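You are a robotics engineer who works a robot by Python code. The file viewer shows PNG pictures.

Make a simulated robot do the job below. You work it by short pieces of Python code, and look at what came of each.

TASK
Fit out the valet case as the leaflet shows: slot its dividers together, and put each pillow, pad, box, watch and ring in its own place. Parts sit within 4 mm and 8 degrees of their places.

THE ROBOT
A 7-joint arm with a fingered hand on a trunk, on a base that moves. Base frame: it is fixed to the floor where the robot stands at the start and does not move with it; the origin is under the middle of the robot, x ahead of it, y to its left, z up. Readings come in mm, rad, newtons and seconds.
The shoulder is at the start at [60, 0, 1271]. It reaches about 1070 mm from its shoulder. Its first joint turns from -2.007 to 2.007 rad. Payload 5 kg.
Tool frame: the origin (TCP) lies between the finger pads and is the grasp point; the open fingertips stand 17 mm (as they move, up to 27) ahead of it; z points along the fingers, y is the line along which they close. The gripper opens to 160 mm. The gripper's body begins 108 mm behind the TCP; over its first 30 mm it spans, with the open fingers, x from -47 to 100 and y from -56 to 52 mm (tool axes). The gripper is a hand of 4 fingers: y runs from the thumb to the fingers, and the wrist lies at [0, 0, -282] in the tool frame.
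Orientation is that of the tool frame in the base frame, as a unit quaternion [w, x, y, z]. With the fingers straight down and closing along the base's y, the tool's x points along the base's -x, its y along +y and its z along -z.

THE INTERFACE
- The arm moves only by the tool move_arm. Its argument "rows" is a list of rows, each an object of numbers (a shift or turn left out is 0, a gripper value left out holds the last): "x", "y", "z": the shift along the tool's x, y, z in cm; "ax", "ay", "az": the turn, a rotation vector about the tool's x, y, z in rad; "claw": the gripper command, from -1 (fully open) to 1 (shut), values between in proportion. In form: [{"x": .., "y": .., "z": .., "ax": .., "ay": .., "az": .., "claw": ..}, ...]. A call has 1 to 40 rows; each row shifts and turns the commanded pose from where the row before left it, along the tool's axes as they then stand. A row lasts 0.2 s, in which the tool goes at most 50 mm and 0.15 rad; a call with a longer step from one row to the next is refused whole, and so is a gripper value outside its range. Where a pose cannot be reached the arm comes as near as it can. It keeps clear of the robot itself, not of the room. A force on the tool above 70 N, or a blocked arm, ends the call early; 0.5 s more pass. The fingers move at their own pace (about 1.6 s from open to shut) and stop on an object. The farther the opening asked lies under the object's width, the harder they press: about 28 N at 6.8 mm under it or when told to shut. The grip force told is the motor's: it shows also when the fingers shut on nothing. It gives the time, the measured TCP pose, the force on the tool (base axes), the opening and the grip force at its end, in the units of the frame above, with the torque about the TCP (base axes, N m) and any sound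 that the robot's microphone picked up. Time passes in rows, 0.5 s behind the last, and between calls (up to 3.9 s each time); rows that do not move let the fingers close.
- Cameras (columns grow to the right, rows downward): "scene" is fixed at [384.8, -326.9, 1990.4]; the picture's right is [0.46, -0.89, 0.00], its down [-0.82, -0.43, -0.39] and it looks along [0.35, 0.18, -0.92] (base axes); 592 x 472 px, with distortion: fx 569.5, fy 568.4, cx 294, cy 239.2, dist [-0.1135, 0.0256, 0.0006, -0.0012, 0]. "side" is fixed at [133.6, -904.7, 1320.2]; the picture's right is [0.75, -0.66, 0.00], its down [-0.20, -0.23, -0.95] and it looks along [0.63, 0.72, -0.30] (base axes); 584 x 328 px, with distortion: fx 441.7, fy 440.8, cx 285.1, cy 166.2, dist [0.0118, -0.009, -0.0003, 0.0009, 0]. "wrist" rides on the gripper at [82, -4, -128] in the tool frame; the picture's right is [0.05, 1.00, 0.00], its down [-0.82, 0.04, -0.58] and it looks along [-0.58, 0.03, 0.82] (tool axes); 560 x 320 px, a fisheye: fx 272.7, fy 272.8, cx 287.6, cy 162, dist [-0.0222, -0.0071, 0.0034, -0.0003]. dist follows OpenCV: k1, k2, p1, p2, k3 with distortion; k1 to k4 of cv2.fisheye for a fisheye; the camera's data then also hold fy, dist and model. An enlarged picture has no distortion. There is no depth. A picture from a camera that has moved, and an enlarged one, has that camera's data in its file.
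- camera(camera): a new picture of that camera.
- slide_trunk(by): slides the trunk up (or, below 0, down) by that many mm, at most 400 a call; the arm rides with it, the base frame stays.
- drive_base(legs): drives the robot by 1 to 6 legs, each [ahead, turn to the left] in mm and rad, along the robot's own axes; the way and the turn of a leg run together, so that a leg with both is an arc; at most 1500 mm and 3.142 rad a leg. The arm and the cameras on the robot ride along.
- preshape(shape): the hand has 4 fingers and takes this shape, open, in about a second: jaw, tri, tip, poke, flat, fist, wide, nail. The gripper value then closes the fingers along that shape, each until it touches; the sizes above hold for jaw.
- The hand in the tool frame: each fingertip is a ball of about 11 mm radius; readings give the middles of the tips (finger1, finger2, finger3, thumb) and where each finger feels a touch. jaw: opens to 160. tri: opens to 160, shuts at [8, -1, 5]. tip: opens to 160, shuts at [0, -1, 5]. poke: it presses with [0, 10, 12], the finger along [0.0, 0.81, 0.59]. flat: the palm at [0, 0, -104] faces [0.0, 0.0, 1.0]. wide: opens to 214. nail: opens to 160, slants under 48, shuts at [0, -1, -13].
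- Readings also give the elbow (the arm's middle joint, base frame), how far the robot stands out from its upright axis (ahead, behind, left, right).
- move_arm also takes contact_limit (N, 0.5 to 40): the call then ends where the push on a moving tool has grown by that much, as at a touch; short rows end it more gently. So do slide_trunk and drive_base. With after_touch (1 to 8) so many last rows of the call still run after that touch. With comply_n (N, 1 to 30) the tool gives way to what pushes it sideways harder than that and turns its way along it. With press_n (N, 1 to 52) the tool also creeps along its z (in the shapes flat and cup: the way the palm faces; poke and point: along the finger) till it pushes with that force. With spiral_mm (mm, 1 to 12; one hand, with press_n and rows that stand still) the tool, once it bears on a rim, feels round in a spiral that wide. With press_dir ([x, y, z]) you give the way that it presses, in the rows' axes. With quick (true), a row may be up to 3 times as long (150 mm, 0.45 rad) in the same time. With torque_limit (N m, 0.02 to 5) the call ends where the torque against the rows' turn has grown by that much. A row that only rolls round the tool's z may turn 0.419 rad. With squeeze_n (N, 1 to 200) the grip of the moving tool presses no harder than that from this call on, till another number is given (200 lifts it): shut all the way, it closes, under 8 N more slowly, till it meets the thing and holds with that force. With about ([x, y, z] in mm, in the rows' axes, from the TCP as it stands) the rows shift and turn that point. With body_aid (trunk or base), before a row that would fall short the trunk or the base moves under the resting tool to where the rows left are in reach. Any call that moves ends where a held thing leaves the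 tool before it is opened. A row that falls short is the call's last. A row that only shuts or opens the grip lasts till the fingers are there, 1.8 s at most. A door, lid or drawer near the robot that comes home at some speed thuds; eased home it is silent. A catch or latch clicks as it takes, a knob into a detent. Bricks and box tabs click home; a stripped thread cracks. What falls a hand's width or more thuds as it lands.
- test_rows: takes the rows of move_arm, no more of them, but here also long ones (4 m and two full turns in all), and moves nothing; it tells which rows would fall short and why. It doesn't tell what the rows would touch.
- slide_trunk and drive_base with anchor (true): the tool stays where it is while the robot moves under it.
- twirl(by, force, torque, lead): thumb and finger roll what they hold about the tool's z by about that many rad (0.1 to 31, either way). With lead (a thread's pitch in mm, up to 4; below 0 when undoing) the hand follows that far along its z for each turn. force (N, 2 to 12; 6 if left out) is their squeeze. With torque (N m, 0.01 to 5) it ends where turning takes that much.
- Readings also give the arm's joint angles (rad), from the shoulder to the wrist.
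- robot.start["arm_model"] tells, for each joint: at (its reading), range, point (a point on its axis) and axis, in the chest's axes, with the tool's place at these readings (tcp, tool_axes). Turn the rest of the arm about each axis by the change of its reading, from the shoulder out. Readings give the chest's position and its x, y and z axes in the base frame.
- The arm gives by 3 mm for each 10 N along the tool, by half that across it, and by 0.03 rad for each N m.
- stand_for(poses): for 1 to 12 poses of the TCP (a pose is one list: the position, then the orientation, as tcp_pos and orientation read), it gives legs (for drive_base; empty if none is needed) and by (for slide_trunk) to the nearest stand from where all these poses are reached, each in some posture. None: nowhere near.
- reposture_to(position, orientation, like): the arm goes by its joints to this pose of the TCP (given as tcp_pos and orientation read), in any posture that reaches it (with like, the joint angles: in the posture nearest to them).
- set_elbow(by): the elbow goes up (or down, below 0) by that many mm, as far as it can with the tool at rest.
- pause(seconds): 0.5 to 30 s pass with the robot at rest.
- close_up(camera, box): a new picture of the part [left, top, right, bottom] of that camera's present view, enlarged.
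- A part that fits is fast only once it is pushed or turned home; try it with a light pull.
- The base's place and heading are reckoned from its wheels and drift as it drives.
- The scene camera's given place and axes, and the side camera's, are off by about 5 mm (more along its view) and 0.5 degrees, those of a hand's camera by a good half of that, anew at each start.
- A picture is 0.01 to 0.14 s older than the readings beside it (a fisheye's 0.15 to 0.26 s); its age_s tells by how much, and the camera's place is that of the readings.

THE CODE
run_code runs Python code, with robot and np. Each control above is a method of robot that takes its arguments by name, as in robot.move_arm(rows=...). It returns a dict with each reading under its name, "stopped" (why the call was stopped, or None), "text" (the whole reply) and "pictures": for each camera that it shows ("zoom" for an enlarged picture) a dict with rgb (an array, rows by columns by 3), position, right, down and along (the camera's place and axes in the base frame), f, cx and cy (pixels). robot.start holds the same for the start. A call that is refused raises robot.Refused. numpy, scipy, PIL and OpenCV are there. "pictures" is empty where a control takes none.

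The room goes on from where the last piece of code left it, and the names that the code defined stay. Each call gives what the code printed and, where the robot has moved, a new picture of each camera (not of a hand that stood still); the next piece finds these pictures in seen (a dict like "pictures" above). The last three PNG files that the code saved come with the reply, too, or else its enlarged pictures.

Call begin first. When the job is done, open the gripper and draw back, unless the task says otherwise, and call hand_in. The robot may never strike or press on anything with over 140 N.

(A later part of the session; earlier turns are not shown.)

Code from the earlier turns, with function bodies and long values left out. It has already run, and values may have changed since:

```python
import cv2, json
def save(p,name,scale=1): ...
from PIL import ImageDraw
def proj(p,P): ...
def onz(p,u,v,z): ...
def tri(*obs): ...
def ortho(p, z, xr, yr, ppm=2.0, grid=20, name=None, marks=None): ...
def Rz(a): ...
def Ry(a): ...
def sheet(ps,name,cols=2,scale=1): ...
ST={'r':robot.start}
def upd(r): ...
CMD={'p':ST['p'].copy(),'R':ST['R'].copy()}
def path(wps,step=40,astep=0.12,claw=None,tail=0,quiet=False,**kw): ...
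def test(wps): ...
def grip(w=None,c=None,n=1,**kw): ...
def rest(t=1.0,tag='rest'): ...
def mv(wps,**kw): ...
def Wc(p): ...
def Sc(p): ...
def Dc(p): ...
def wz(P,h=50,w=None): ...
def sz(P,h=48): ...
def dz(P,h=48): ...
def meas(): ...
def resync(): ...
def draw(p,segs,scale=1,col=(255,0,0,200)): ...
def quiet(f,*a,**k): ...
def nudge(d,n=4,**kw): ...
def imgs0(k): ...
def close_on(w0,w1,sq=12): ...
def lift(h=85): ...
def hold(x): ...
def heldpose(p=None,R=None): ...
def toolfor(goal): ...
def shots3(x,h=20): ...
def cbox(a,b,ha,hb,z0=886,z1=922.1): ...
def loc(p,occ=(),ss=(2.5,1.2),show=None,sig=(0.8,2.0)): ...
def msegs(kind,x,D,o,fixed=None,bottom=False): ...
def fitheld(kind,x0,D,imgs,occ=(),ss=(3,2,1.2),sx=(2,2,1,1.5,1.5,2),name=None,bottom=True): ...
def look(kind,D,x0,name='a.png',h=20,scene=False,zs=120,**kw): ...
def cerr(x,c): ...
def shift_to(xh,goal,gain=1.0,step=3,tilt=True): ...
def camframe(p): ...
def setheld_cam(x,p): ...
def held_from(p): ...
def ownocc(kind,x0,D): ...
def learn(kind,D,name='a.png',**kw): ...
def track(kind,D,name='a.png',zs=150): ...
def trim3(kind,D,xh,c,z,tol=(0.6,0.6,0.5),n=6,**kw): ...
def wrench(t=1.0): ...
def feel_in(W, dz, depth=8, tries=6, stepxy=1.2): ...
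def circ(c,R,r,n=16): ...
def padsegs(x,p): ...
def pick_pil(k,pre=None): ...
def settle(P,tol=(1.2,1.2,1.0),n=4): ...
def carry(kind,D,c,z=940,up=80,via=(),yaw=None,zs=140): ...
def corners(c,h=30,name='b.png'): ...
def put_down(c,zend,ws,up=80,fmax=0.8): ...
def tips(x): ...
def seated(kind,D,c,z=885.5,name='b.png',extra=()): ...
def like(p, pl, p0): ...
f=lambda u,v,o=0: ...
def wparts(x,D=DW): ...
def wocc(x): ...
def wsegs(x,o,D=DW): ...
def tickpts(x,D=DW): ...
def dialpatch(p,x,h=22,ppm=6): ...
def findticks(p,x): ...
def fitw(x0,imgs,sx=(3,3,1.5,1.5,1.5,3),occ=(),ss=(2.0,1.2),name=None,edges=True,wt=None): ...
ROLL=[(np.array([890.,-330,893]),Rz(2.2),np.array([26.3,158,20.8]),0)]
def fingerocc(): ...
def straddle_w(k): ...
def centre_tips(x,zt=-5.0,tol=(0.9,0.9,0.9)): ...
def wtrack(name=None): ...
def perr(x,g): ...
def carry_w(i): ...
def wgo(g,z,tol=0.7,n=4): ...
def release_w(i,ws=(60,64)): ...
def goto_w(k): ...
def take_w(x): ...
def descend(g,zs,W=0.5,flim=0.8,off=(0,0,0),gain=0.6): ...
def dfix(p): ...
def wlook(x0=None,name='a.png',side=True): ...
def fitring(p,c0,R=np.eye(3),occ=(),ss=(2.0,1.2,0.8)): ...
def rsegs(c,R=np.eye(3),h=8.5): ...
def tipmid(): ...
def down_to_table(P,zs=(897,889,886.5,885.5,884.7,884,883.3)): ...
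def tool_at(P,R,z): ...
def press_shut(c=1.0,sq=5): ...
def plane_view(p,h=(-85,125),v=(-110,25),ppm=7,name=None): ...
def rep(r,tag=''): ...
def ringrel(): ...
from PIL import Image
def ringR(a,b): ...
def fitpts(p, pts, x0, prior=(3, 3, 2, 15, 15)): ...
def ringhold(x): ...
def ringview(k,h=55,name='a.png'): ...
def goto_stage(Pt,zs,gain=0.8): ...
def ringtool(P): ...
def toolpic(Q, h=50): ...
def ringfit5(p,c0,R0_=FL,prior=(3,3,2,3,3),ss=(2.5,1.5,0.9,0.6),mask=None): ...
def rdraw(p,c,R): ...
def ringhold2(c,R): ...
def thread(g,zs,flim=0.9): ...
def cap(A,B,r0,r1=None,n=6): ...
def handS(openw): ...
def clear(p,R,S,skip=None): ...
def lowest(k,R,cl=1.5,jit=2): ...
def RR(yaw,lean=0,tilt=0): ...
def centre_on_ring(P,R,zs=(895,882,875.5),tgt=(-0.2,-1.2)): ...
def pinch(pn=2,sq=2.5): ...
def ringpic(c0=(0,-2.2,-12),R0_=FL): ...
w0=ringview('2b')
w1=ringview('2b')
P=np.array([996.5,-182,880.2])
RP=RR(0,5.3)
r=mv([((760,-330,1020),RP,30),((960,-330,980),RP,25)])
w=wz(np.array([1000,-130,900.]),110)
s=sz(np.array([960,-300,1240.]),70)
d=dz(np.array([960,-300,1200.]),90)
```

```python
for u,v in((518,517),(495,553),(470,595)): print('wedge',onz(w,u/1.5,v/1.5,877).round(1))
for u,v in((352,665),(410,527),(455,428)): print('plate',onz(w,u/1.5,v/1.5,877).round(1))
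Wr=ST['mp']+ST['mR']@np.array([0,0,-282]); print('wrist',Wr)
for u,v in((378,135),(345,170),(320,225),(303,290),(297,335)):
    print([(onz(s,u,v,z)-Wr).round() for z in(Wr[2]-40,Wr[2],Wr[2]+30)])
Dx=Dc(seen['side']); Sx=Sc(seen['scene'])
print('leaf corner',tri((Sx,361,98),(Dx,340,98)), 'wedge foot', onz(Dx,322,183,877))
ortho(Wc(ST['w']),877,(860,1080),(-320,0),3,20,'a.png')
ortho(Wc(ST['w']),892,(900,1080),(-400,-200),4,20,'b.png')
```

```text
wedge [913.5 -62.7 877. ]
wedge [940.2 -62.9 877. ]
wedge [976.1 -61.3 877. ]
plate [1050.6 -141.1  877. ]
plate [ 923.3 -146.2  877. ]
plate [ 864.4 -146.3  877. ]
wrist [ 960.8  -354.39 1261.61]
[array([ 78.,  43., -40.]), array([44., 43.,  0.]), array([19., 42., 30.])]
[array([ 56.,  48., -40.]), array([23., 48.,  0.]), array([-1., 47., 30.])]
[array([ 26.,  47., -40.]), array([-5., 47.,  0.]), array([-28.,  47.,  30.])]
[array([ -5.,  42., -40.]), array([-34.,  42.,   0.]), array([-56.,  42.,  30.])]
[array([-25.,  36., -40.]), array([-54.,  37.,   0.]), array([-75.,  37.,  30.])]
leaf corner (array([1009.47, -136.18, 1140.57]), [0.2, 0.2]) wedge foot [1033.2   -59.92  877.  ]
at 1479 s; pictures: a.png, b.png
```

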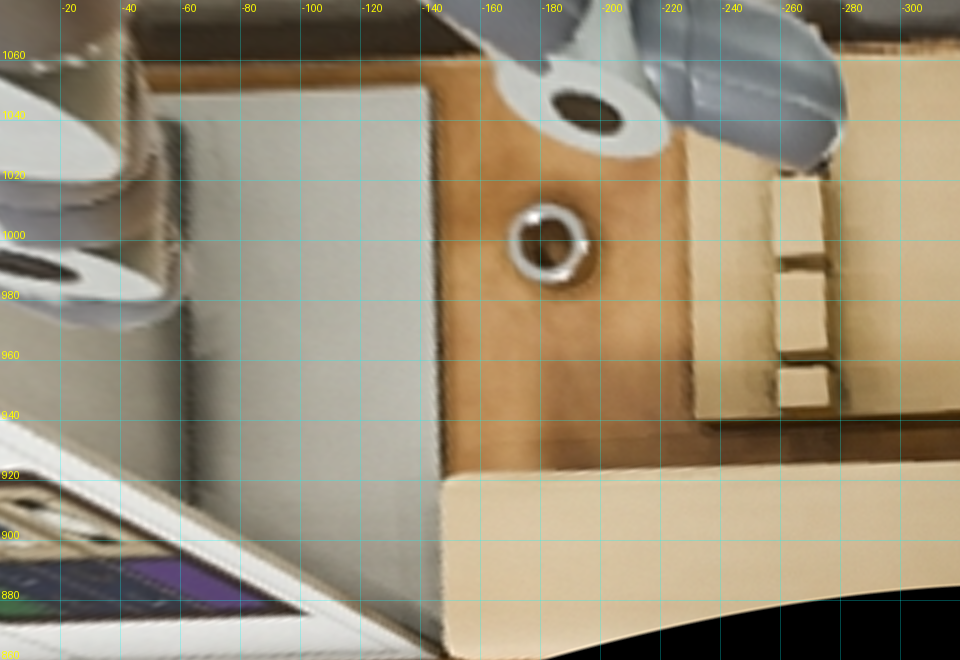

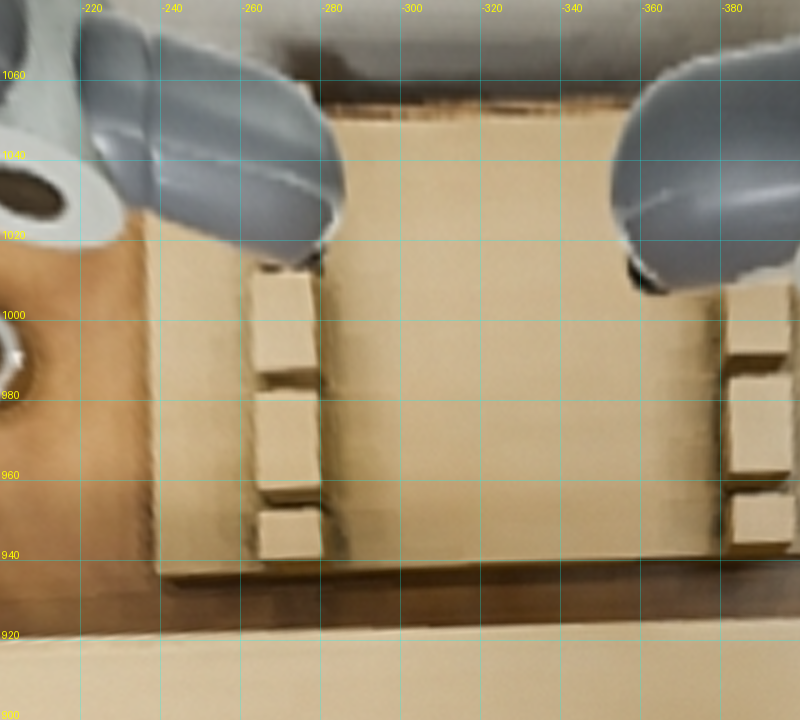

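```python
RV=RR(-41,0)
r=mv([((760,-350,1020),RP,30),((720,-350,1010),RV,30)])
r=upd(robot.preshape(shape='poke')); print(r['text'])
rest(1.0); meas()
d=dz(ST['mp']+[0,0,70],110); 
def tsegs(p,R,ys=range(-100,121,20),zs=range(-160,41,20),x=0):
    return [(p+R@np.array([x,y,zs[0]]),p+R@np.array([x,y,zs[-1]])) for y in ys]+[(p+R@np.array([x,ys[0],z]),p+R@np.array([x,ys[-1],z])) for z in zs]
Image.fromarray(draw(d,tsegs(ST['mp'],ST['mR']),2,(255,0,0,90))).save('a.png')
```

```text
at p [ 719.6 -348.4 1012.7] err [-0.4  1.6  2.7] rot [ 0.09 -0.4   0.25] F [-0.1 -0.3  0.3] M [0.   0.02 0.01] w 31.2 g 0.0 stop None
     ['mean force: [0.16, 0.27, -0.02]']
clock: 1485.1
tcp_pos: [719.7, -348.4, 1012.8]
orientation: [0.003, 0.348, 0.937, 0.002]
wrist_force: [0.3, -0.2, 0.1]
moment: [0.0, 0.0, -0.01]
width: 0.1
grasp_force: 0.1
shape: poke
fingertips: [[29.8, 12.0, -37.6], [0.5, 15.3, -33.8], [-29.9, 12.5, -37.8], [-0.1, 4.6, 4.9]]
joint angles: [0.635, 0.476, 0.461, 2.142, -0.545, 0.688, -0.963]
elbow: [466.8, -354.6, 1596.0]
trunk travel left (down, up): [-880.0, 110.0]
robot x, y, heading: [231.6, -242.8, -0.017]
stands out: [581.0, 302.0, 345.0, 345.0]
chest position: [228.6, -240.6, 1270.2]
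chest axes: [[0.9999, -0.0143, 0.0], [0.0143, 0.9999, 0.0], [0.0, 0.0, 1.0]]
rest p [ 719.6 -348.4 1012.7] err [-0.4  1.6  2.7] rot [ 0.09 -0.4   0.25] F [-0.3  0.2  0. ] M [ 0.02 -0.03 -0.01] w 0.1 g 0.1 stop None
     ['mean force: [0.1, -0.26, -0.11]']
at 1486 s; pictures: scene, wrist, side, a.png
```

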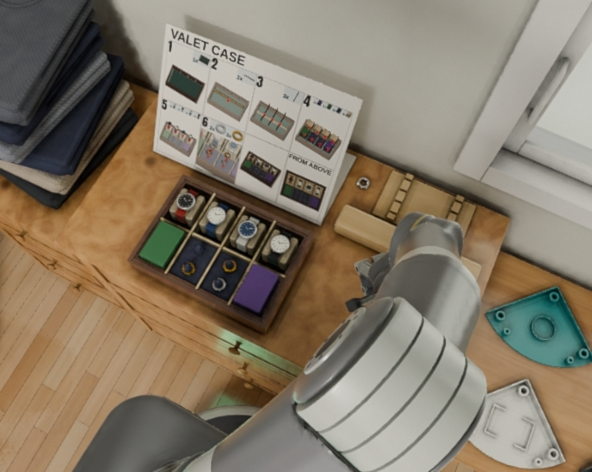

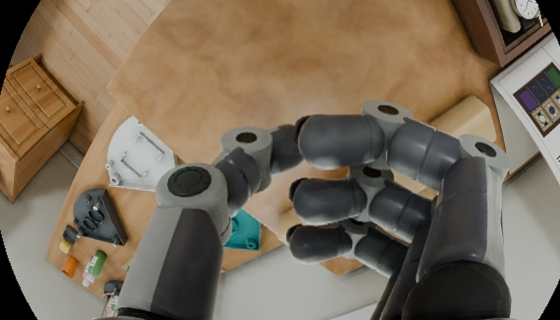

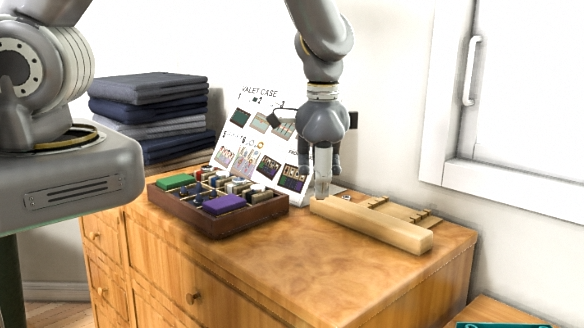

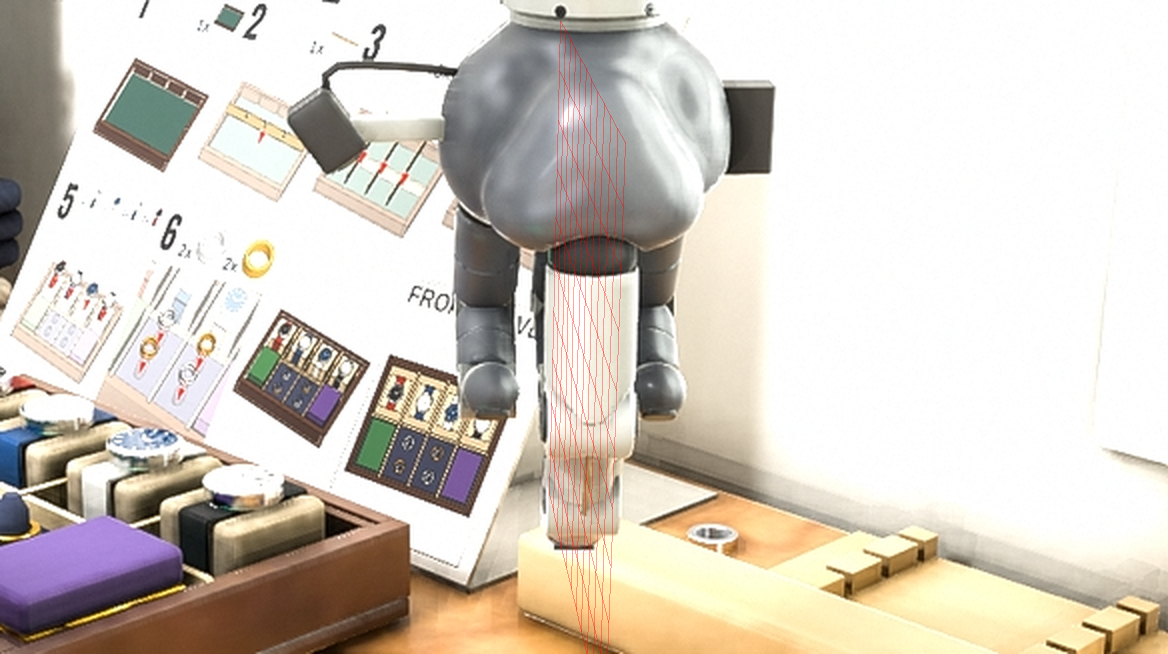

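```python
d0=dz(ST['mp']+[0,0,30],45)
def xview(p,y0,h=(-60,60),v=(-100,30),ppm=6):
    xs=np.arange(h[1],h[0],-1/ppm); zs=np.arange(v[0],v[1],1/ppm); X,Zz=np.meshgrid(xs,zs)
    P=ST['mp']+np.stack([X.ravel(),np.full(X.size,y0),Zz.ravel()],1)@ST['mR'].T; uv=proj(p,P).astype(np.float32)
    im=Image.fromarray(cv2.remap(np.asarray(p['rgb']).astype(np.uint8),uv[:,0].reshape(X.shape),uv[:,1].reshape(X.shape),cv2.INTER_CUBIC)); d=ImageDraw.Draw(im,'RGBA')
    for y in range(h[0],h[1],10): u=(h[1]-y)*ppm; d.line([(u,0),(u,im.height)],fill=(0,200,255,70)); d.text((u+2,2),str(y),fill=(255,0,0,255))
    for z in range(v[0],v[1],10): u=(z-v[0])*ppm; d.line([(0,u),(im.width,u)],fill=(0,200,255,70)); d.text((2,u+2),str(z),fill=(255,0,0,255))
    return im
d0=dz(ST['mp']+[0,0,30],70); xview(d0,-25).save('b.png')
r=mv([((720,-350,990),RR(47,0),30)]); meas()
d=dz(ST['mp']+[0,0,60],100); plane_view(d,h=(-85,100),v=(-180,30),ppm=5,name='a.png')
```

```text
at p [ 720.9 -349.6  990.7] err [0.9 0.4 0.7] rot [ 0.09 -0.21  0.03] F [-1.1  0.5 -1.6] M [-0.01  0.03  0.01] w 0.1 g 0.0 stop None
     ['mean force: [-0.04, 0.1, 0.04]']
at 1490 s; pictures: scene, wrist, side, b.png, a.png
```

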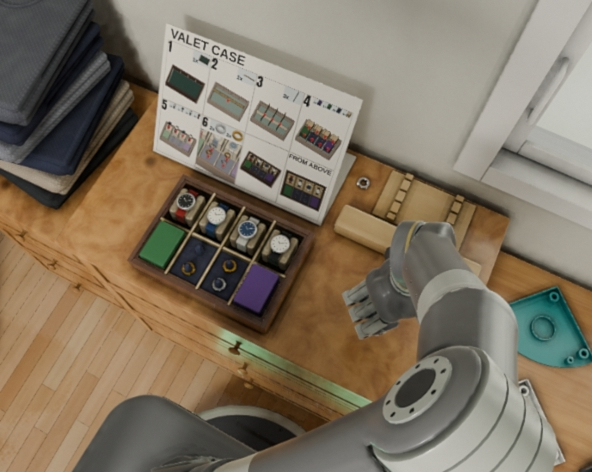

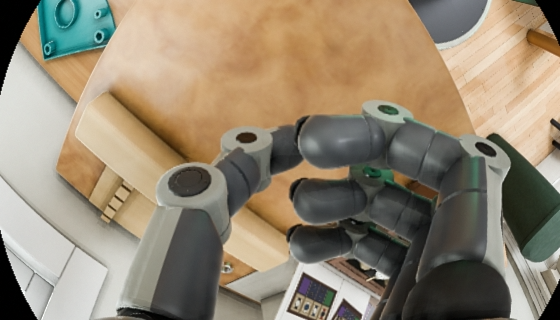

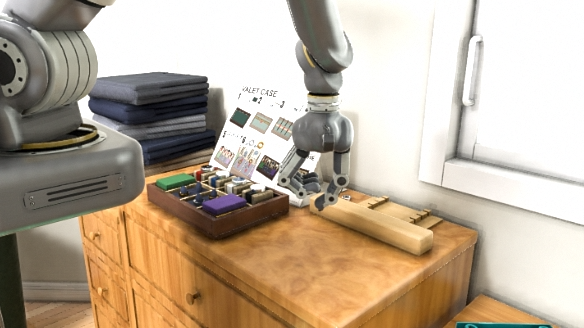

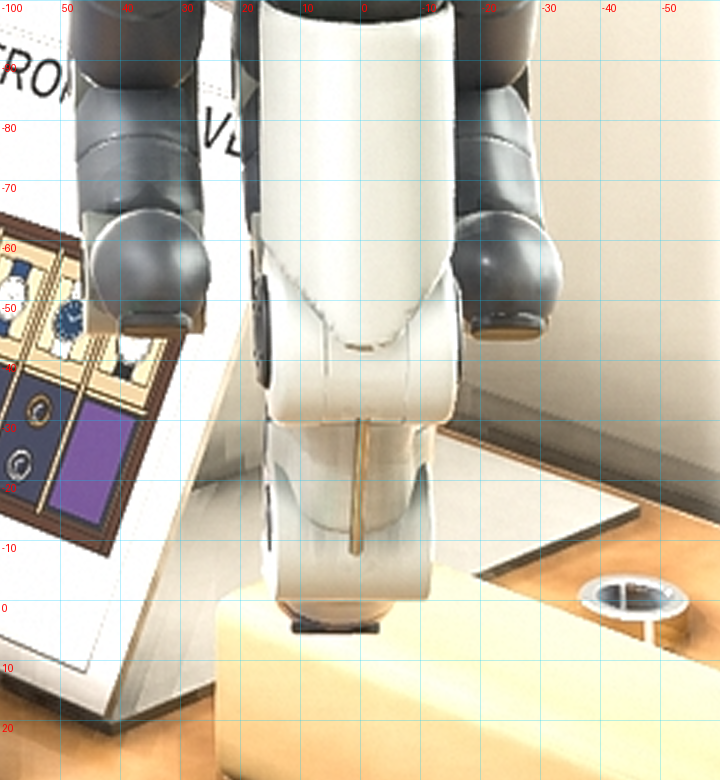

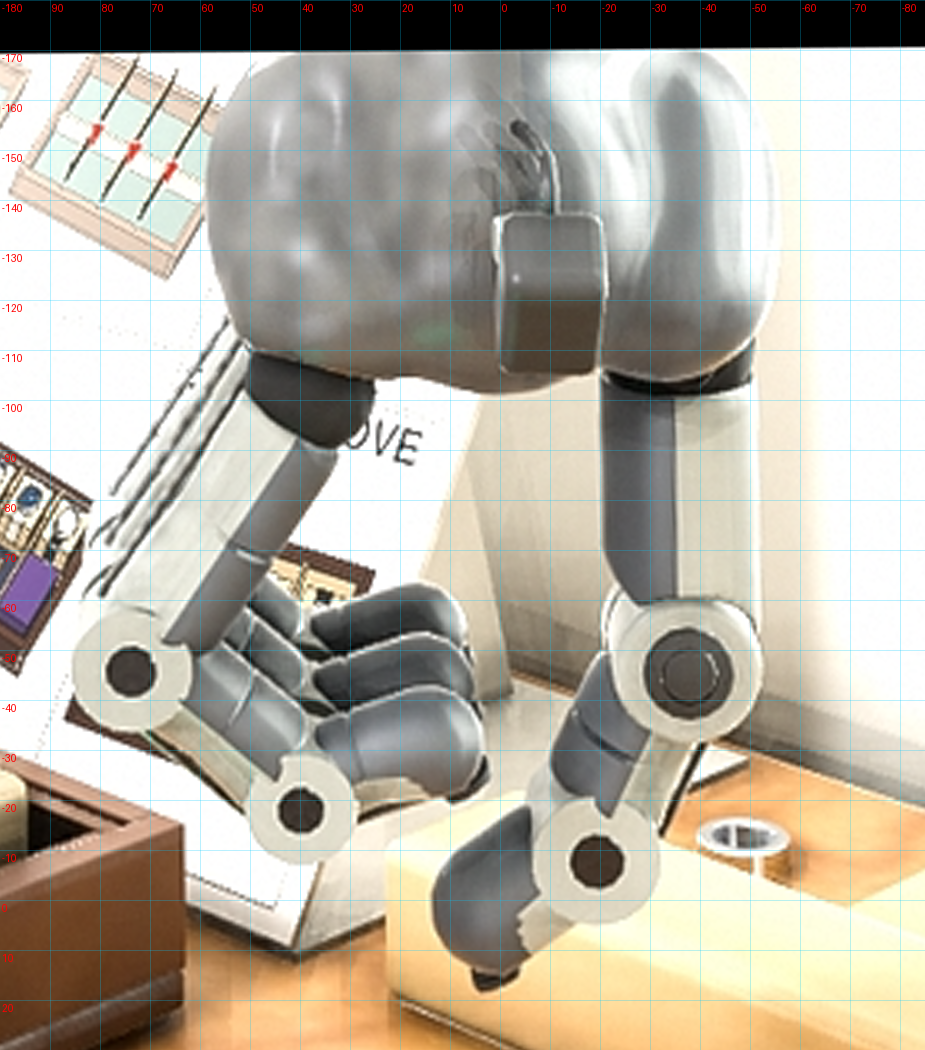

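```python
r=upd(robot.preshape(shape='jaw'))
r=grip(w=36,n=2); rest(0.6); rep(r); meas()
d=dz(ST['mp']+[0,0,45],80); plane_view(d,h=(-85,100),v=(-130,30),ppm=5,name='a.png')
r=grip(w=6,n=2); rest(0.6); rep(r); meas()
d=dz(ST['mp']+[0,0,0],35); plane_view(d,h=(-50,50),v=(-30,30),ppm=10,name='b.png')
tpz=toolpic([0,0,10],45); save(tpz,'c.png')
```

```text
grip p [ 720.9 -349.6  990.7] err [0.9 0.4 0.7] rot [ 0.09 -0.21  0.03] F [0.3 0.1 0.5] M [-0.03 -0.05 -0.02] w 36.8 g 0.1 stop None
     ['mean force: [0.06, -0.02, -0.07]', "joints allow a turn about the tool's z of: [6.283, -0.873]"]
rest p [ 720.9 -349.6  990.7] err [0.9 0.4 0.7] rot [ 0.09 -0.21  0.03] F [ 0.4 -0.1 -0.2] M [0.   0.03 0.03] w 36.9 g 0.1 stop None
     ['mean force: [0.31, 0.01, 0.37]']
 p [720.9, -349.6, 990.7] F [0.06, -0.02, -0.07] w 36.8 g 0.1 
   tips [[29.6, 27.5, 5.5], [-0.6, 29.8, 7.1], [-29.8, 27.1, 6.5], [0.7, -30.6, 4.1]] 
   touch None None
grip p [ 720.9 -349.6  990.7] err [0.9 0.4 0.7] rot [ 0.09 -0.21  0.03] F [-0.4  0.1 -0.6] M [0.01 0.   0.04] w 6.7 g 0.0 stop None
     ['mean force: [0.01, -0.16, -0.21]', "joints allow a turn about the tool's z of: [6.283, -0.873]"]
rest p [ 720.9 -349.6  990.7] err [0.9 0.4 0.7] rot [ 0.09 -0.21  0.03] F [ 0.3 -0.2  0.1] M [ 0.02 -0.02  0.  ] w 5.9 g 0.1 stop None
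     ['mean force: [-0.45, -0.42, -0.34]']
 p [720.9, -349.6, 990.7] F [0.01, -0.16, -0.21] w 6.7 g 0.0 
   tips [[30.6, 12.8, 5.9], [-0.1, 13.2, 6.3], [-29.6, 12.9, 6.1], [0.0, -15.7, 4.4]] 
   touch None None
at 1497 s; pictures: scene, wrist, side, a.png, b.png, c.png
```

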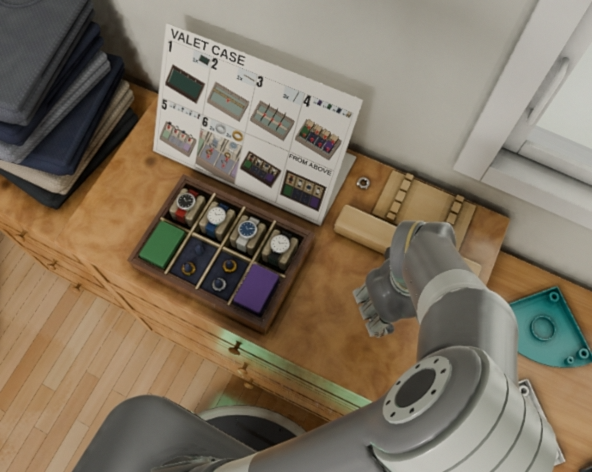

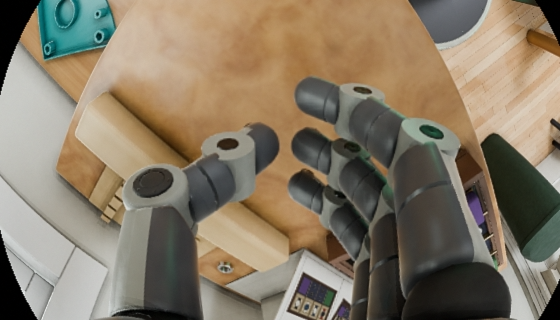

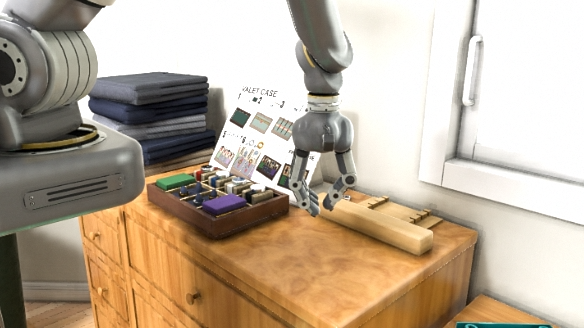

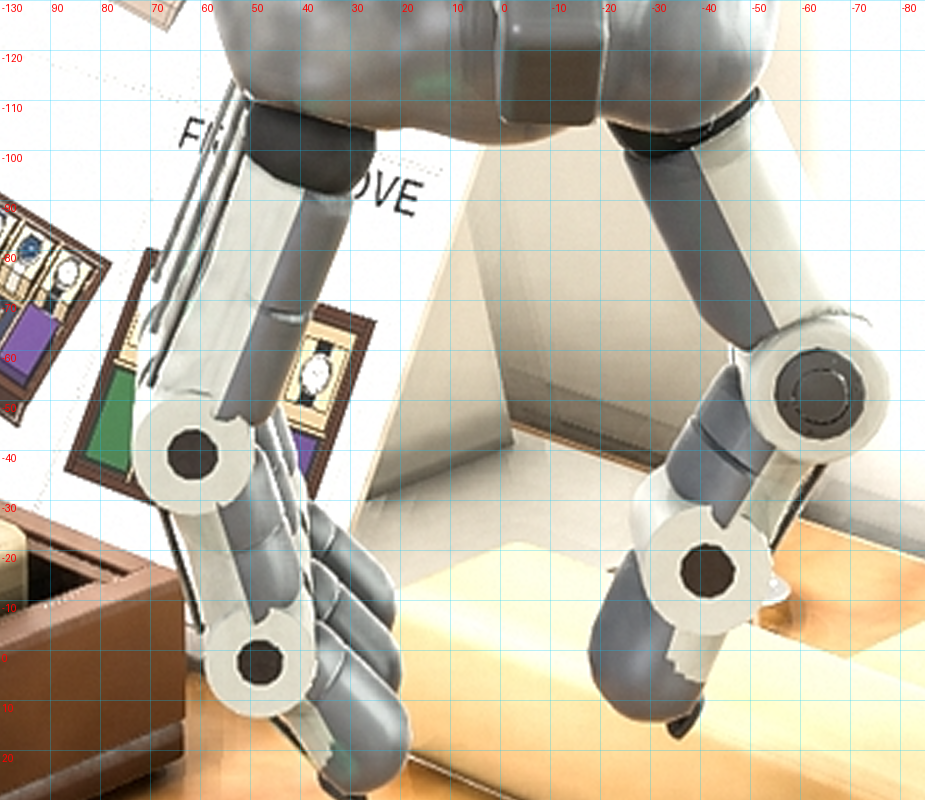

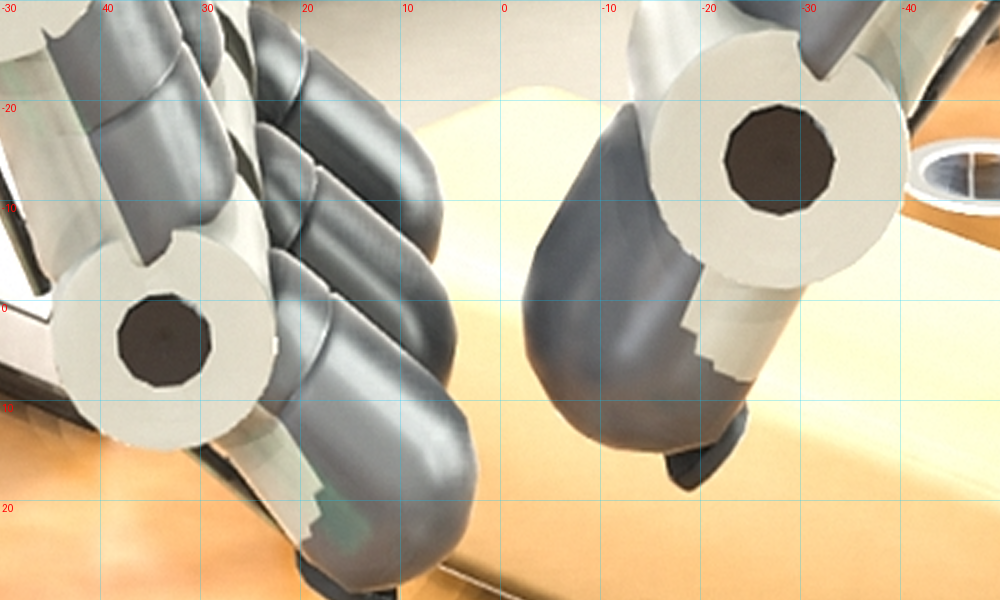

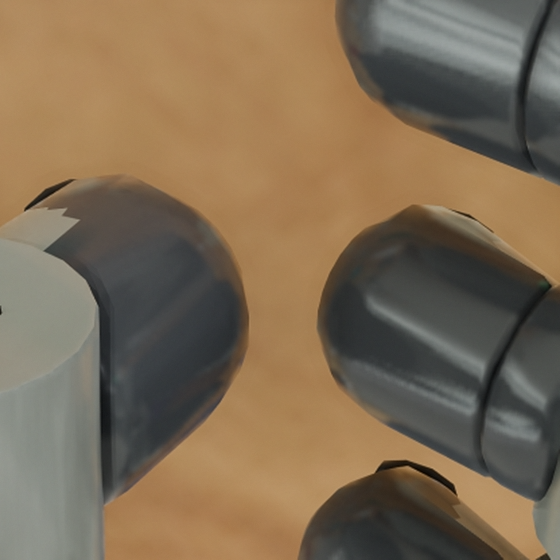

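```python
r=mv([((680,-430,1000),RR(47,0),30)])
s1=sz(np.array([1000,-138,1140.]),25); d1=dz(np.array([1000,-138,1140.]),25)
s2=sz(np.array([865,-150,880.]),25); d2=dz(np.array([865,-150,880.]),25)
sheet([s1,d1,s2,d2],'a.png')
```

```text
at p [ 681.8 -430.6 1000.1] err [ 1.8 -0.6  0.1] rot [ 0.03 -0.36  0.03] F [ 0.6 -0.7 -0.4] M [ 0.03  0.   -0.02] w 5.9 g 0.0 stop None
     ['mean force: [0.0, -0.11, -0.02]']
at 1499 s; pictures: scene, wrist, side, a.png
```

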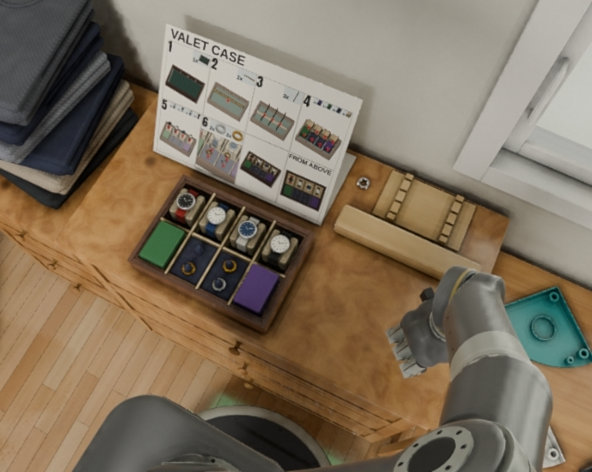

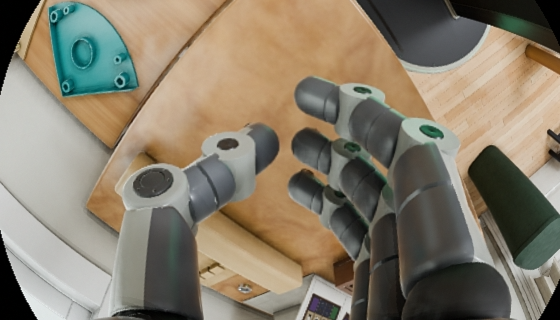

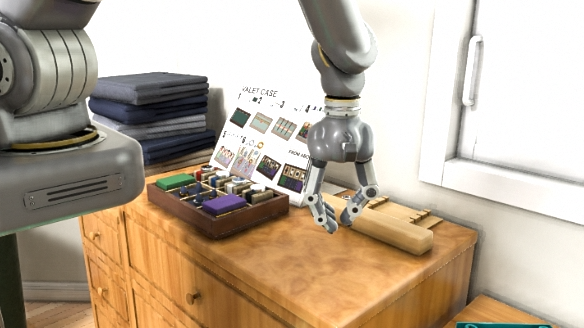

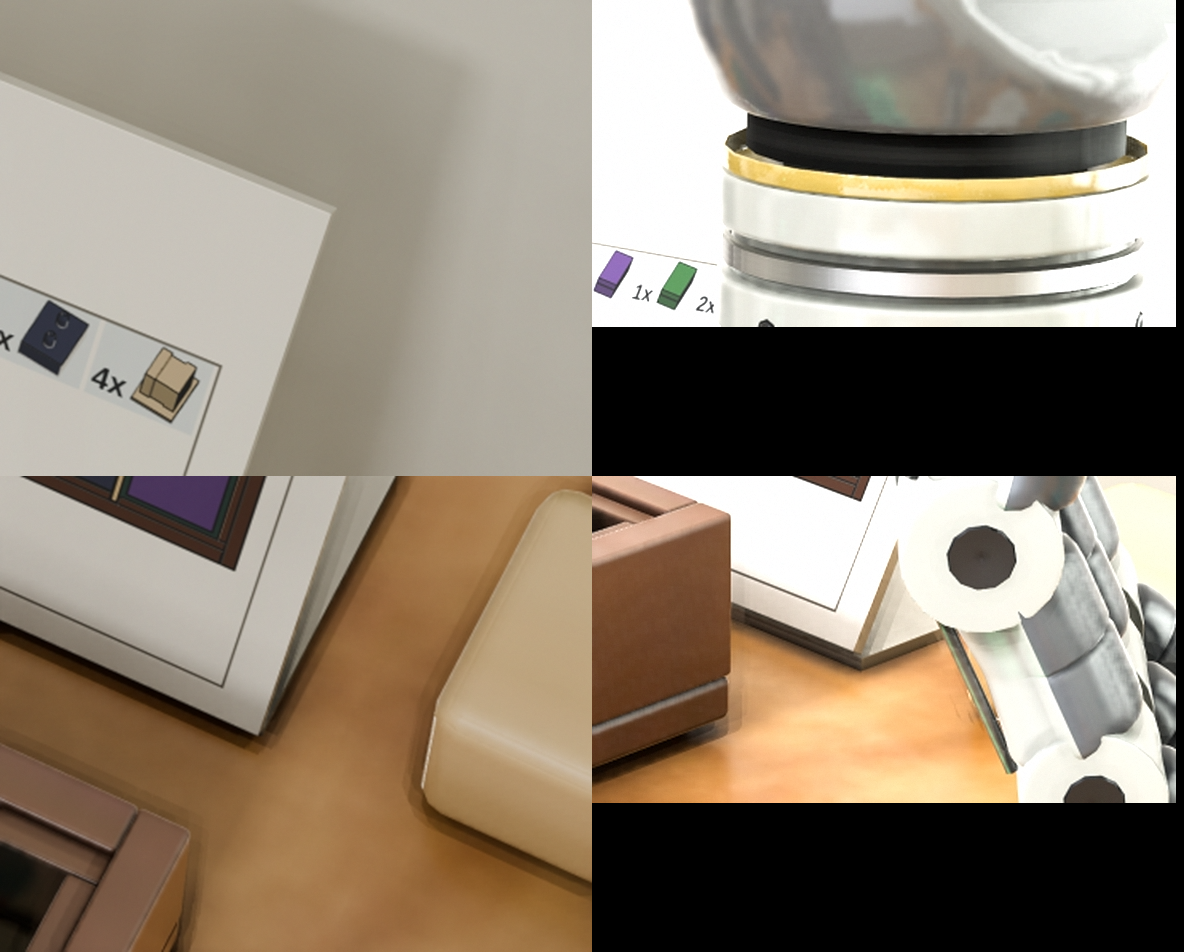

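```python
print(onz(s2,258,734-476,877), onz(s2,424,790-476,876))
def jawS(w):
    h=w/2; S=[]
    for sx in(-30,0,30):
        f=(sx,11+h,6); dip=(sx,31+h,-9); pip=(sx,49+h*0.7,-48); mcp=(sx,40,-105)
        S+=cap(f,dip,11,13,4)+cap(dip,pip,13,14,5)+cap(pip,mcp,14,14,6)+[(np.array([sx+e,11+h,18.]),1.8) for e in(-5,0,5)]
    t=(0,-13-h,4.3); S+=cap(t,(0,-26-h,-16),11,14,4)+cap((0,-26-h,-16),(0,-50-h*0.7,-54),14,17,5)+cap((0,-50-h*0.7,-54),(0,-36,-105),17,16,5)+[(np.array([e,-17-h,17.]),1.8) for e in(-5,0,5)]
    n=len(S)
    for x_ in(-22,0,22):
        for y_ in(-27,0,30): S+=[(np.array([x_,y_,z_]),28.) for z_ in(-130,-143)]
    S+=cap((50,-8,-122),(88,-8,-122),12,20,4)+cap((-45,0,-150),(-58,0,-150),18,18,2)+cap((0,0,-175),(0,0,-225),37,37,4)+cap((0,0,-240),(0,0,-282),45,55,4)
    return np.array([s[0] for s in S]),np.array([s[1] for s in S]),n
la=np.degrees(np.arctan2(1007-862,1143-877)); RL=Rz(1.65)@Ry(la)
OB2=[('leaf',np.array([(862+1007)/2+2,-142,(877+1143)/2])+Rz(1.65)@[0,190,0],RL,np.array([3,190,152.])),
     ('wall',np.array([1189,-200,1100.]),np.eye(3),np.array([100,800,600.])),
     ('plate',np.array([956,-142,874.8])+Rz(1.65)@[0,190,0],Rz(1.65),np.array([96,190,2.2])),
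     ('rack',np.array([998,-330,876.]),Rz(1.65),np.array([62,100,3.5])),
     ('blocks',np.array([998,-270,882.]),Rz(1.65),np.array([58,9,10.5])),('blocks',np.array([1001,-390,882.]),Rz(1.65),np.array([58,9,10.5])),
     ('roll',ROLL[0][0],ROLL[0][1],ROLL[0][2]),
     ('window',np.array([1100,-600,1400.]),np.eye(3),np.array([35,340,400.]))]
def clear2(p,R,S):
    C=p+S[0]@R.T; o={}
    for n,c,Rb,h in OB2:
        q=np.abs((C-c)@Rb)-h; d=np.linalg.norm(np.maximum(q,0),axis=1)+np.minimum(q.max(1),0)-S[1]
        o[n]=min(o.get(n,1e9),round(float(d.min()),1))
        if n=='leaf': o['li']=int(d.argmin())
    return o
SJ=jawS(16); print(SJ[2],len(SJ[1]))
P=np.array([997,-182.5,880.2])
for yaw in(0,15,30,45,60,75):
    for lean,tilt in((4,0),(6,0),(5,3),(5,-3)):
        R=RR(yaw,lean,tilt); p=np.array([P[0],P[1],875.])-R@np.array([0,-2,19])
        print(yaw,lean,tilt,clear2(p,R,SJ))
```

```text
[ 859.54 -145.3   877.  ] [ 864.3  -176.45  876.  ]
71 103
0 4 0 {'leaf': -1.3, 'li': 88, 'wall': 16.0, 'plate': 11.3, 'rack': 15.2, 'blocks': 30.4, 'roll': 46.4, 'window': 33.8}
0 6 0 {'leaf': 3.2, 'li': 88, 'wall': 16.0, 'plate': 12.5, 'rack': 13.8, 'blocks': 28.4, 'roll': 46.4, 'window': 28.2}
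0 5 3 {'leaf': 5.6, 'li': 88, 'wall': 7.2, 'plate': 11.8, 'rack': 14.4, 'blocks': 29.4, 'roll': 47.1, 'window': 19.6}
0 5 -3 {'leaf': -2.7, 'li': 88, 'wall': 24.9, 'plate': 10.6, 'rack': 14.5, 'blocks': 29.5, 'roll': 45.8, 'window': 38.7}
15 4 0 {'leaf': 1.9, 'li': 88, 'wall': 15.4, 'plate': 8.4, 'rack': 15.7, 'blocks': 31.3, 'roll': 38.2, 'window': 31.5}
15 6 0 {'leaf': 7.4, 'li': 88, 'wall': 13.9, 'plate': 9.5, 'rack': 14.3, 'blocks': 29.3, 'roll': 38.1, 'window': 22.8}
15 5 3 {'leaf': 6.3, 'li': 88, 'wall': 6.3, 'plate': 7.4, 'rack': 15.2, 'blocks': 30.8, 'roll': 39.6, 'window': 19.5}
15 5 -3 {'leaf': 4.4, 'li': 88, 'wall': 23.2, 'plate': 10.3, 'rack': 14.7, 'blocks': 29.9, 'roll': 36.4, 'window': 34.3}
30 4 0 {'leaf': 7.9, 'li': 88, 'wall': 18.9, 'plate': 4.8, 'rack': 17.5, 'blocks': 34.6, 'roll': 27.8, 'window': 29.5}
30 6 0 {'leaf': 12.9, 'li': 82, 'wall': 15.9, 'plate': 5.1, 'rack': 16.2, 'blocks': 32.5, 'roll': 28.3, 'window': 19.4}
30 5 3 {'leaf': 6.9, 'li': 100, 'wall': 10.0, 'plate': 3.7, 'rack': 17.4, 'blocks': 34.6, 'roll': 30.1, 'window': 22.0}
30 5 -3 {'leaf': 9.3, 'li': 82, 'wall': 25.0, 'plate': 5.6, 'rack': 16.4, 'blocks': 32.6, 'roll': 26.1, 'window': 29.9}
45 4 0 {'leaf': 6.1, 'li': 101, 'wall': 22.8, 'plate': 0.7, 'rack': 20.9, 'blocks': 40.0, 'roll': 22.0, 'window': 29.2}
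45 6 0 {'leaf': 12.8, 'li': 82, 'wall': 16.2, 'plate': 1.0, 'rack': 19.7, 'blocks': 38.3, 'roll': 23.5, 'window': 18.7}
45 5 3 {'leaf': 1.0, 'li': 100, 'wall': 8.7, 'plate': 0.6, 'rack': 21.0, 'blocks': 40.7, 'roll': 24.7, 'window': 26.8}
45 5 -3 {'leaf': 10.3, 'li': 76, 'wall': 26.8, 'plate': 2.0, 'rack': 19.5, 'blocks': 37.7, 'roll': 20.5, 'window': 24.2}
60 4 0 {'leaf': 2.8, 'li': 101, 'wall': 20.5, 'plate': -0.8, 'rack': 22.9, 'blocks': 47.5, 'roll': 20.6, 'window': 30.3}
60 6 0 {'leaf': 8.4, 'li': 100, 'wall': 11.5, 'plate': -0.3, 'rack': 22.9, 'blocks': 46.2, 'roll': 22.6, 'window': 20.8}
60 5 3 {'leaf': -5.4, 'li': 100, 'wall': 8.2, 'plate': -0.9, 'rack': 23.9, 'blocks': 48.7, 'roll': 23.4, 'window': 33.2}
60 5 -3 {'leaf': 7.0, 'li': 76, 'wall': 23.4, 'plate': 1.1, 'rack': 22.0, 'blocks': 45.0, 'roll': 19.7, 'window': 20.5}
75 4 0 {'leaf': -1.1, 'li': 101, 'wall': 18.4, 'plate': 0.4, 'rack': 15.4, 'blocks': 44.5, 'roll': 22.6, 'window': 32.8}
75 6 0 {'leaf': 2.6, 'li': 100, 'wall': 8.5, 'plate': 0.7, 'rack': 15.5, 'blocks': 44.3, 'roll': 24.8, 'window': 25.3}
75 5 3 {'leaf': -12.1, 'li': 100, 'wall': 9.5, 'plate': 0.3, 'rack': 16.7, 'blocks': 45.1, 'roll': 25.0, 'window': 36.0}
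75 5 -3 {'leaf': 5.5, 'li': 76, 'wall': 17.7, 'plate': 1.7, 'rack': 14.4, 'blocks': 43.8, 'roll': 22.3, 'window': 19.2}
at 1499 s; pictures: none, as the robot has not moved
```

```python
RJ=RR(30,6,0); NJ=np.array([0,-2,19.])
def jp(x,y,z,R=None): return np.array([x,y,z],float)-(RJ if R is None else R)@NJ
wps=[jp(800,-340,990),jp(970,-300,960),jp(975,-290,905),jp(995,-225,903),jp(997,-182.5,900),jp(997,-182.5,876)]
for a,b in zip(wps[:-1],wps[1:]):
    cs_=[clear2(a+(b-a)*t,RJ,SJ) for t in np.linspace(0,1,12)]
    print({k:min(c_[k] for c_ in cs_) for k in cs_[0] if k!='li'})
print(test([(q,RJ) for q in wps]))
r=grip(w=16,n=1)
r=mv([(wps[0],RJ,30),(wps[1],RJ,25),(wps[2],RJ,10)])
r=path([(wps[3],RJ,5)],contact_limit=3,tail=3); rest(0.6); meas()
w=wz(P,60); c=fitring(w,quiet(fitring,w,P)); sheet([w,draw(w,rsegs(c,h=7.6))],'a.png')
s=sz(np.array([990,-170,1100.]),60); d=dz(np.array([990,-170,1050.]),90); sheet([s,d],'b.png')
```

```text
{'leaf': 88.3, 'wall': 42.9, 'plate': 146.8, 'rack': 78.3, 'blocks': 68.9, 'roll': 49.6, 'window': 18.9}
{'leaf': 86.8, 'wall': 37.9, 'plate': 104.5, 'rack': 23.3, 'blocks': 13.9, 'roll': 13.1, 'window': 13.9}
{'leaf': 39.9, 'wall': 17.9, 'plate': 54.8, 'rack': 21.3, 'blocks': 8.8, 'roll': 13.1, 'window': 1.1}
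{'leaf': 5.6, 'wall': 15.9, 'plate': 25.2, 'rack': 20.0, 'blocks': 15.0, 'roll': 31.0, 'window': 1.1}
{'leaf': 5.6, 'wall': 15.9, 'plate': 5.3, 'rack': 16.9, 'blocks': 33.2, 'roll': 28.4, 'window': 19.4}
every row is in reach
fingertips at the last pose, as now bent (base frame): [[964.0, -184.0, 893.0], [989.0, -169.0, 893.0], [1016.0, -155.0, 893.0], [1005.0, -195.0, 892.0]]
grip p [ 681.8 -430.6 1000.1] err [ 1.8 -0.6  0.1] rot [ 0.03 -0.36  0.03] F [ 0.   0.5 -0.4] M [ 0.   -0.01  0.01] w 15.3 g 0.0 stop None
     ['mean force: [-0.18, 0.27, 0.19]', "joints allow a turn about the tool's z of: [6.283, -0.698]"]
at p [ 974.4 -290.7  927.9] err [-0.6 -0.7  3.8] rot [-0.01 -0.19  0.07] F [ 0.3 -0.1  0.4] M [-0.02 -0.04  0.04] w 15.4 g 0.0 stop None
     ['mean force: [-0.04, -0.37, 0.03]']
 p [ 996.2 -225.5  924.7] err [ 1.2 -0.5  2.6] rot [-0.01 -0.19  0.07] F [1.  0.1 0. ] M [ 0.    0.01 -0.02] w 15.4 g 0.0 stop None
     ['mean force: [-0.2, 0.26, 0.12]', "joints allow a turn about the tool's z of: [6.109, -0.873]"]
rest p [ 996.1 -225.5  924.7] err [ 1.1 -0.5  2.6] rot [-0.01 -0.19  0.07] F [0.1 0.6 0.3] M [ 0.   -0.01  0.02] w 15.4 g 0.1 stop None
     ['mean force: [0.03, -0.07, -0.25]']
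ring [ 997.63 -182.73  880.2 ] n 21 inl 0.71
at 1510 s; pictures: scene, wrist, side, a.png, b.png
```

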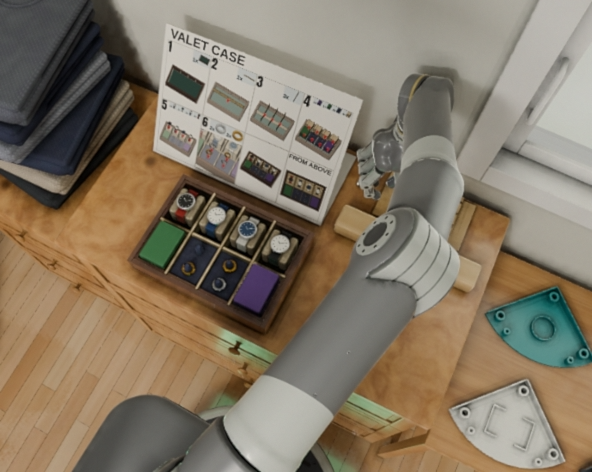

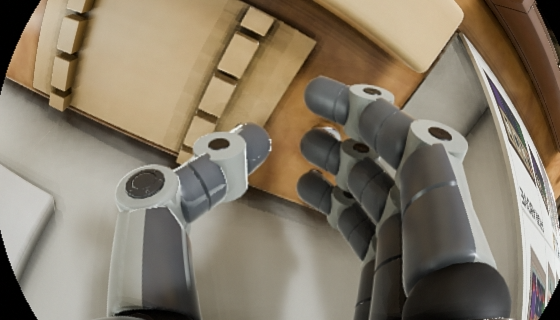

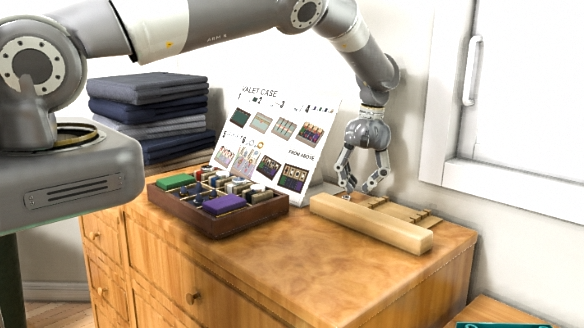

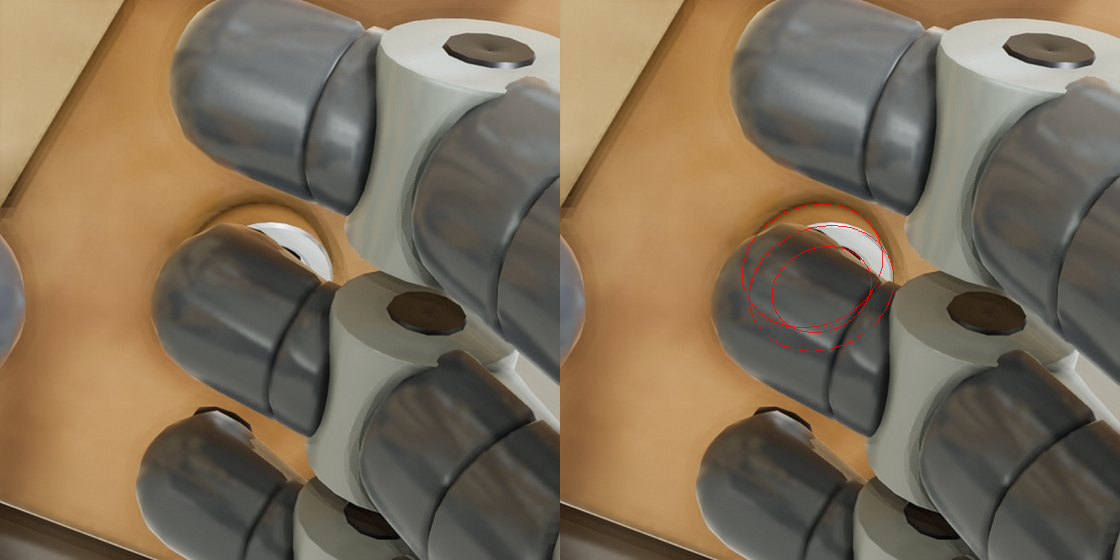

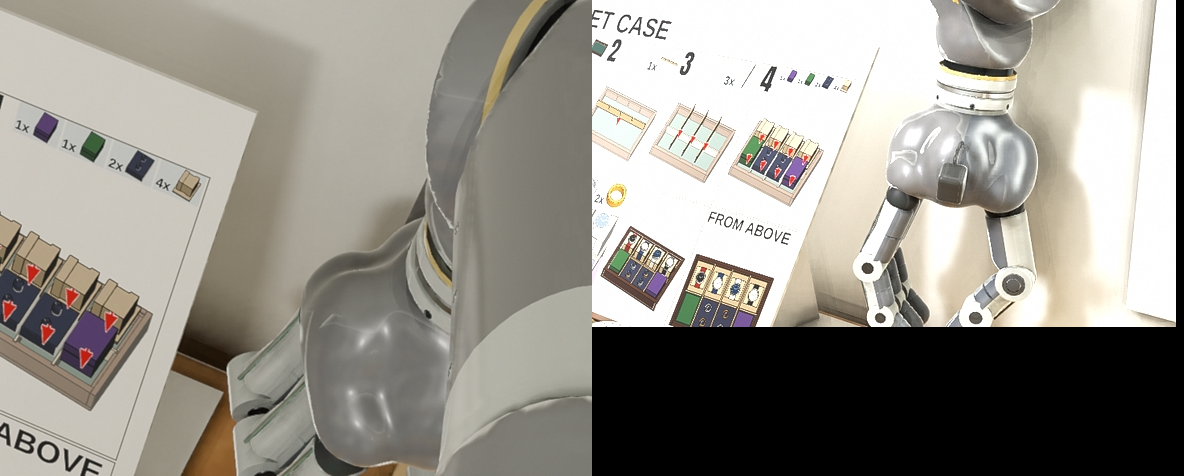

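```python
resync()
r=path([(jp(997,-208,893),RJ,4),(jp(997.3,-184,887),RJ,4)],contact_limit=2,tail=4); rest(0.6); meas()
print(clear2(ST['mp'],ST['mR'],SJ), ST['mp']+ST['mR']@NJ)
def jpic(c0,R0_=None,prior=(3,3,3,0.5,0.5),mask=None):
    R0_=ST['mR'].T if R0_ is None else R0_
    tpz=toolpic([0,-2,20],45)
    def occ(q):
        o=tpz['position']; dv=q-o; L=np.linalg.norm(dv); dv=dv/L
        tips=np.array(ST['r']['fingertips'])
        for t in tips:
            sg=np.sign(t[1]) if abs(t[1])>1 else 1
            for a in(0,0.5,1):
                cc=t+a*np.array([0,sg*17,-18.]); s_=(cc-o)@dv
                if s_<L+3 and np.linalg.norm(o+dv*s_-cc)<12+2*a: return True
        return False
    c,R=quiet(ringfit5,tpz,c0,R0_,prior=prior,mask=occ); c,R=ringfit5(tpz,c,R,prior=prior,mask=occ)
    sheet([tpz,rdraw(tpz,c,R)],'a.png'); return c,R
c0=ST['mR'].T@(P+[0,0,1]-ST['mp']); print(c0); c,R=jpic(c0)
s=sz(np.array([990,-170,1050.]),60); d=dz(np.array([997,-182,890.]),35); sheet([s,d],'b.png')
```

```text
resync [ 995.71 -225.27  924.65] e [ 0.71 -0.28  2.54] [-0.02 -0.18  0.11]
 p [ 995.6 -182.2  906. ] err [-1.7  1.8 -0.1] rot [-0.01 -0.19  0.07] F [-0.8  0.7 -0.5] M [ 0.    0.03 -0.04] w 15.4 g 0.0 stop None
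     ['mean force: [0.14, 0.01, -0.25]', "joints allow a turn about the tool's z of: [5.934, -0.873]"]
rest p [ 995.6 -182.2  906. ] err [-1.7  1.8 -0.1] rot [-0.01 -0.19  0.07] F [ 0.2  0.9 -0.1] M [-0.01 -0.01  0.04] w 15.4 g 0.0 stop None
     ['mean force: [-0.25, 0.18, 0.25]']
{'leaf': 8.6, 'li': 82, 'wall': 17.4, 'plate': 12.5, 'rack': 23.9, 'blocks': 39.2, 'roll': 28.6, 'window': 20.6} [ 996.08 -182.44  886.35]
[-0.75 -3.05 24.07]
ring(tool) [ 1.1 -3.1 22.5] axis [-0.01  0.1  -0.99] n 68 inl 1.0
at 1514 s; pictures: scene, wrist, side, a.png, b.png
```

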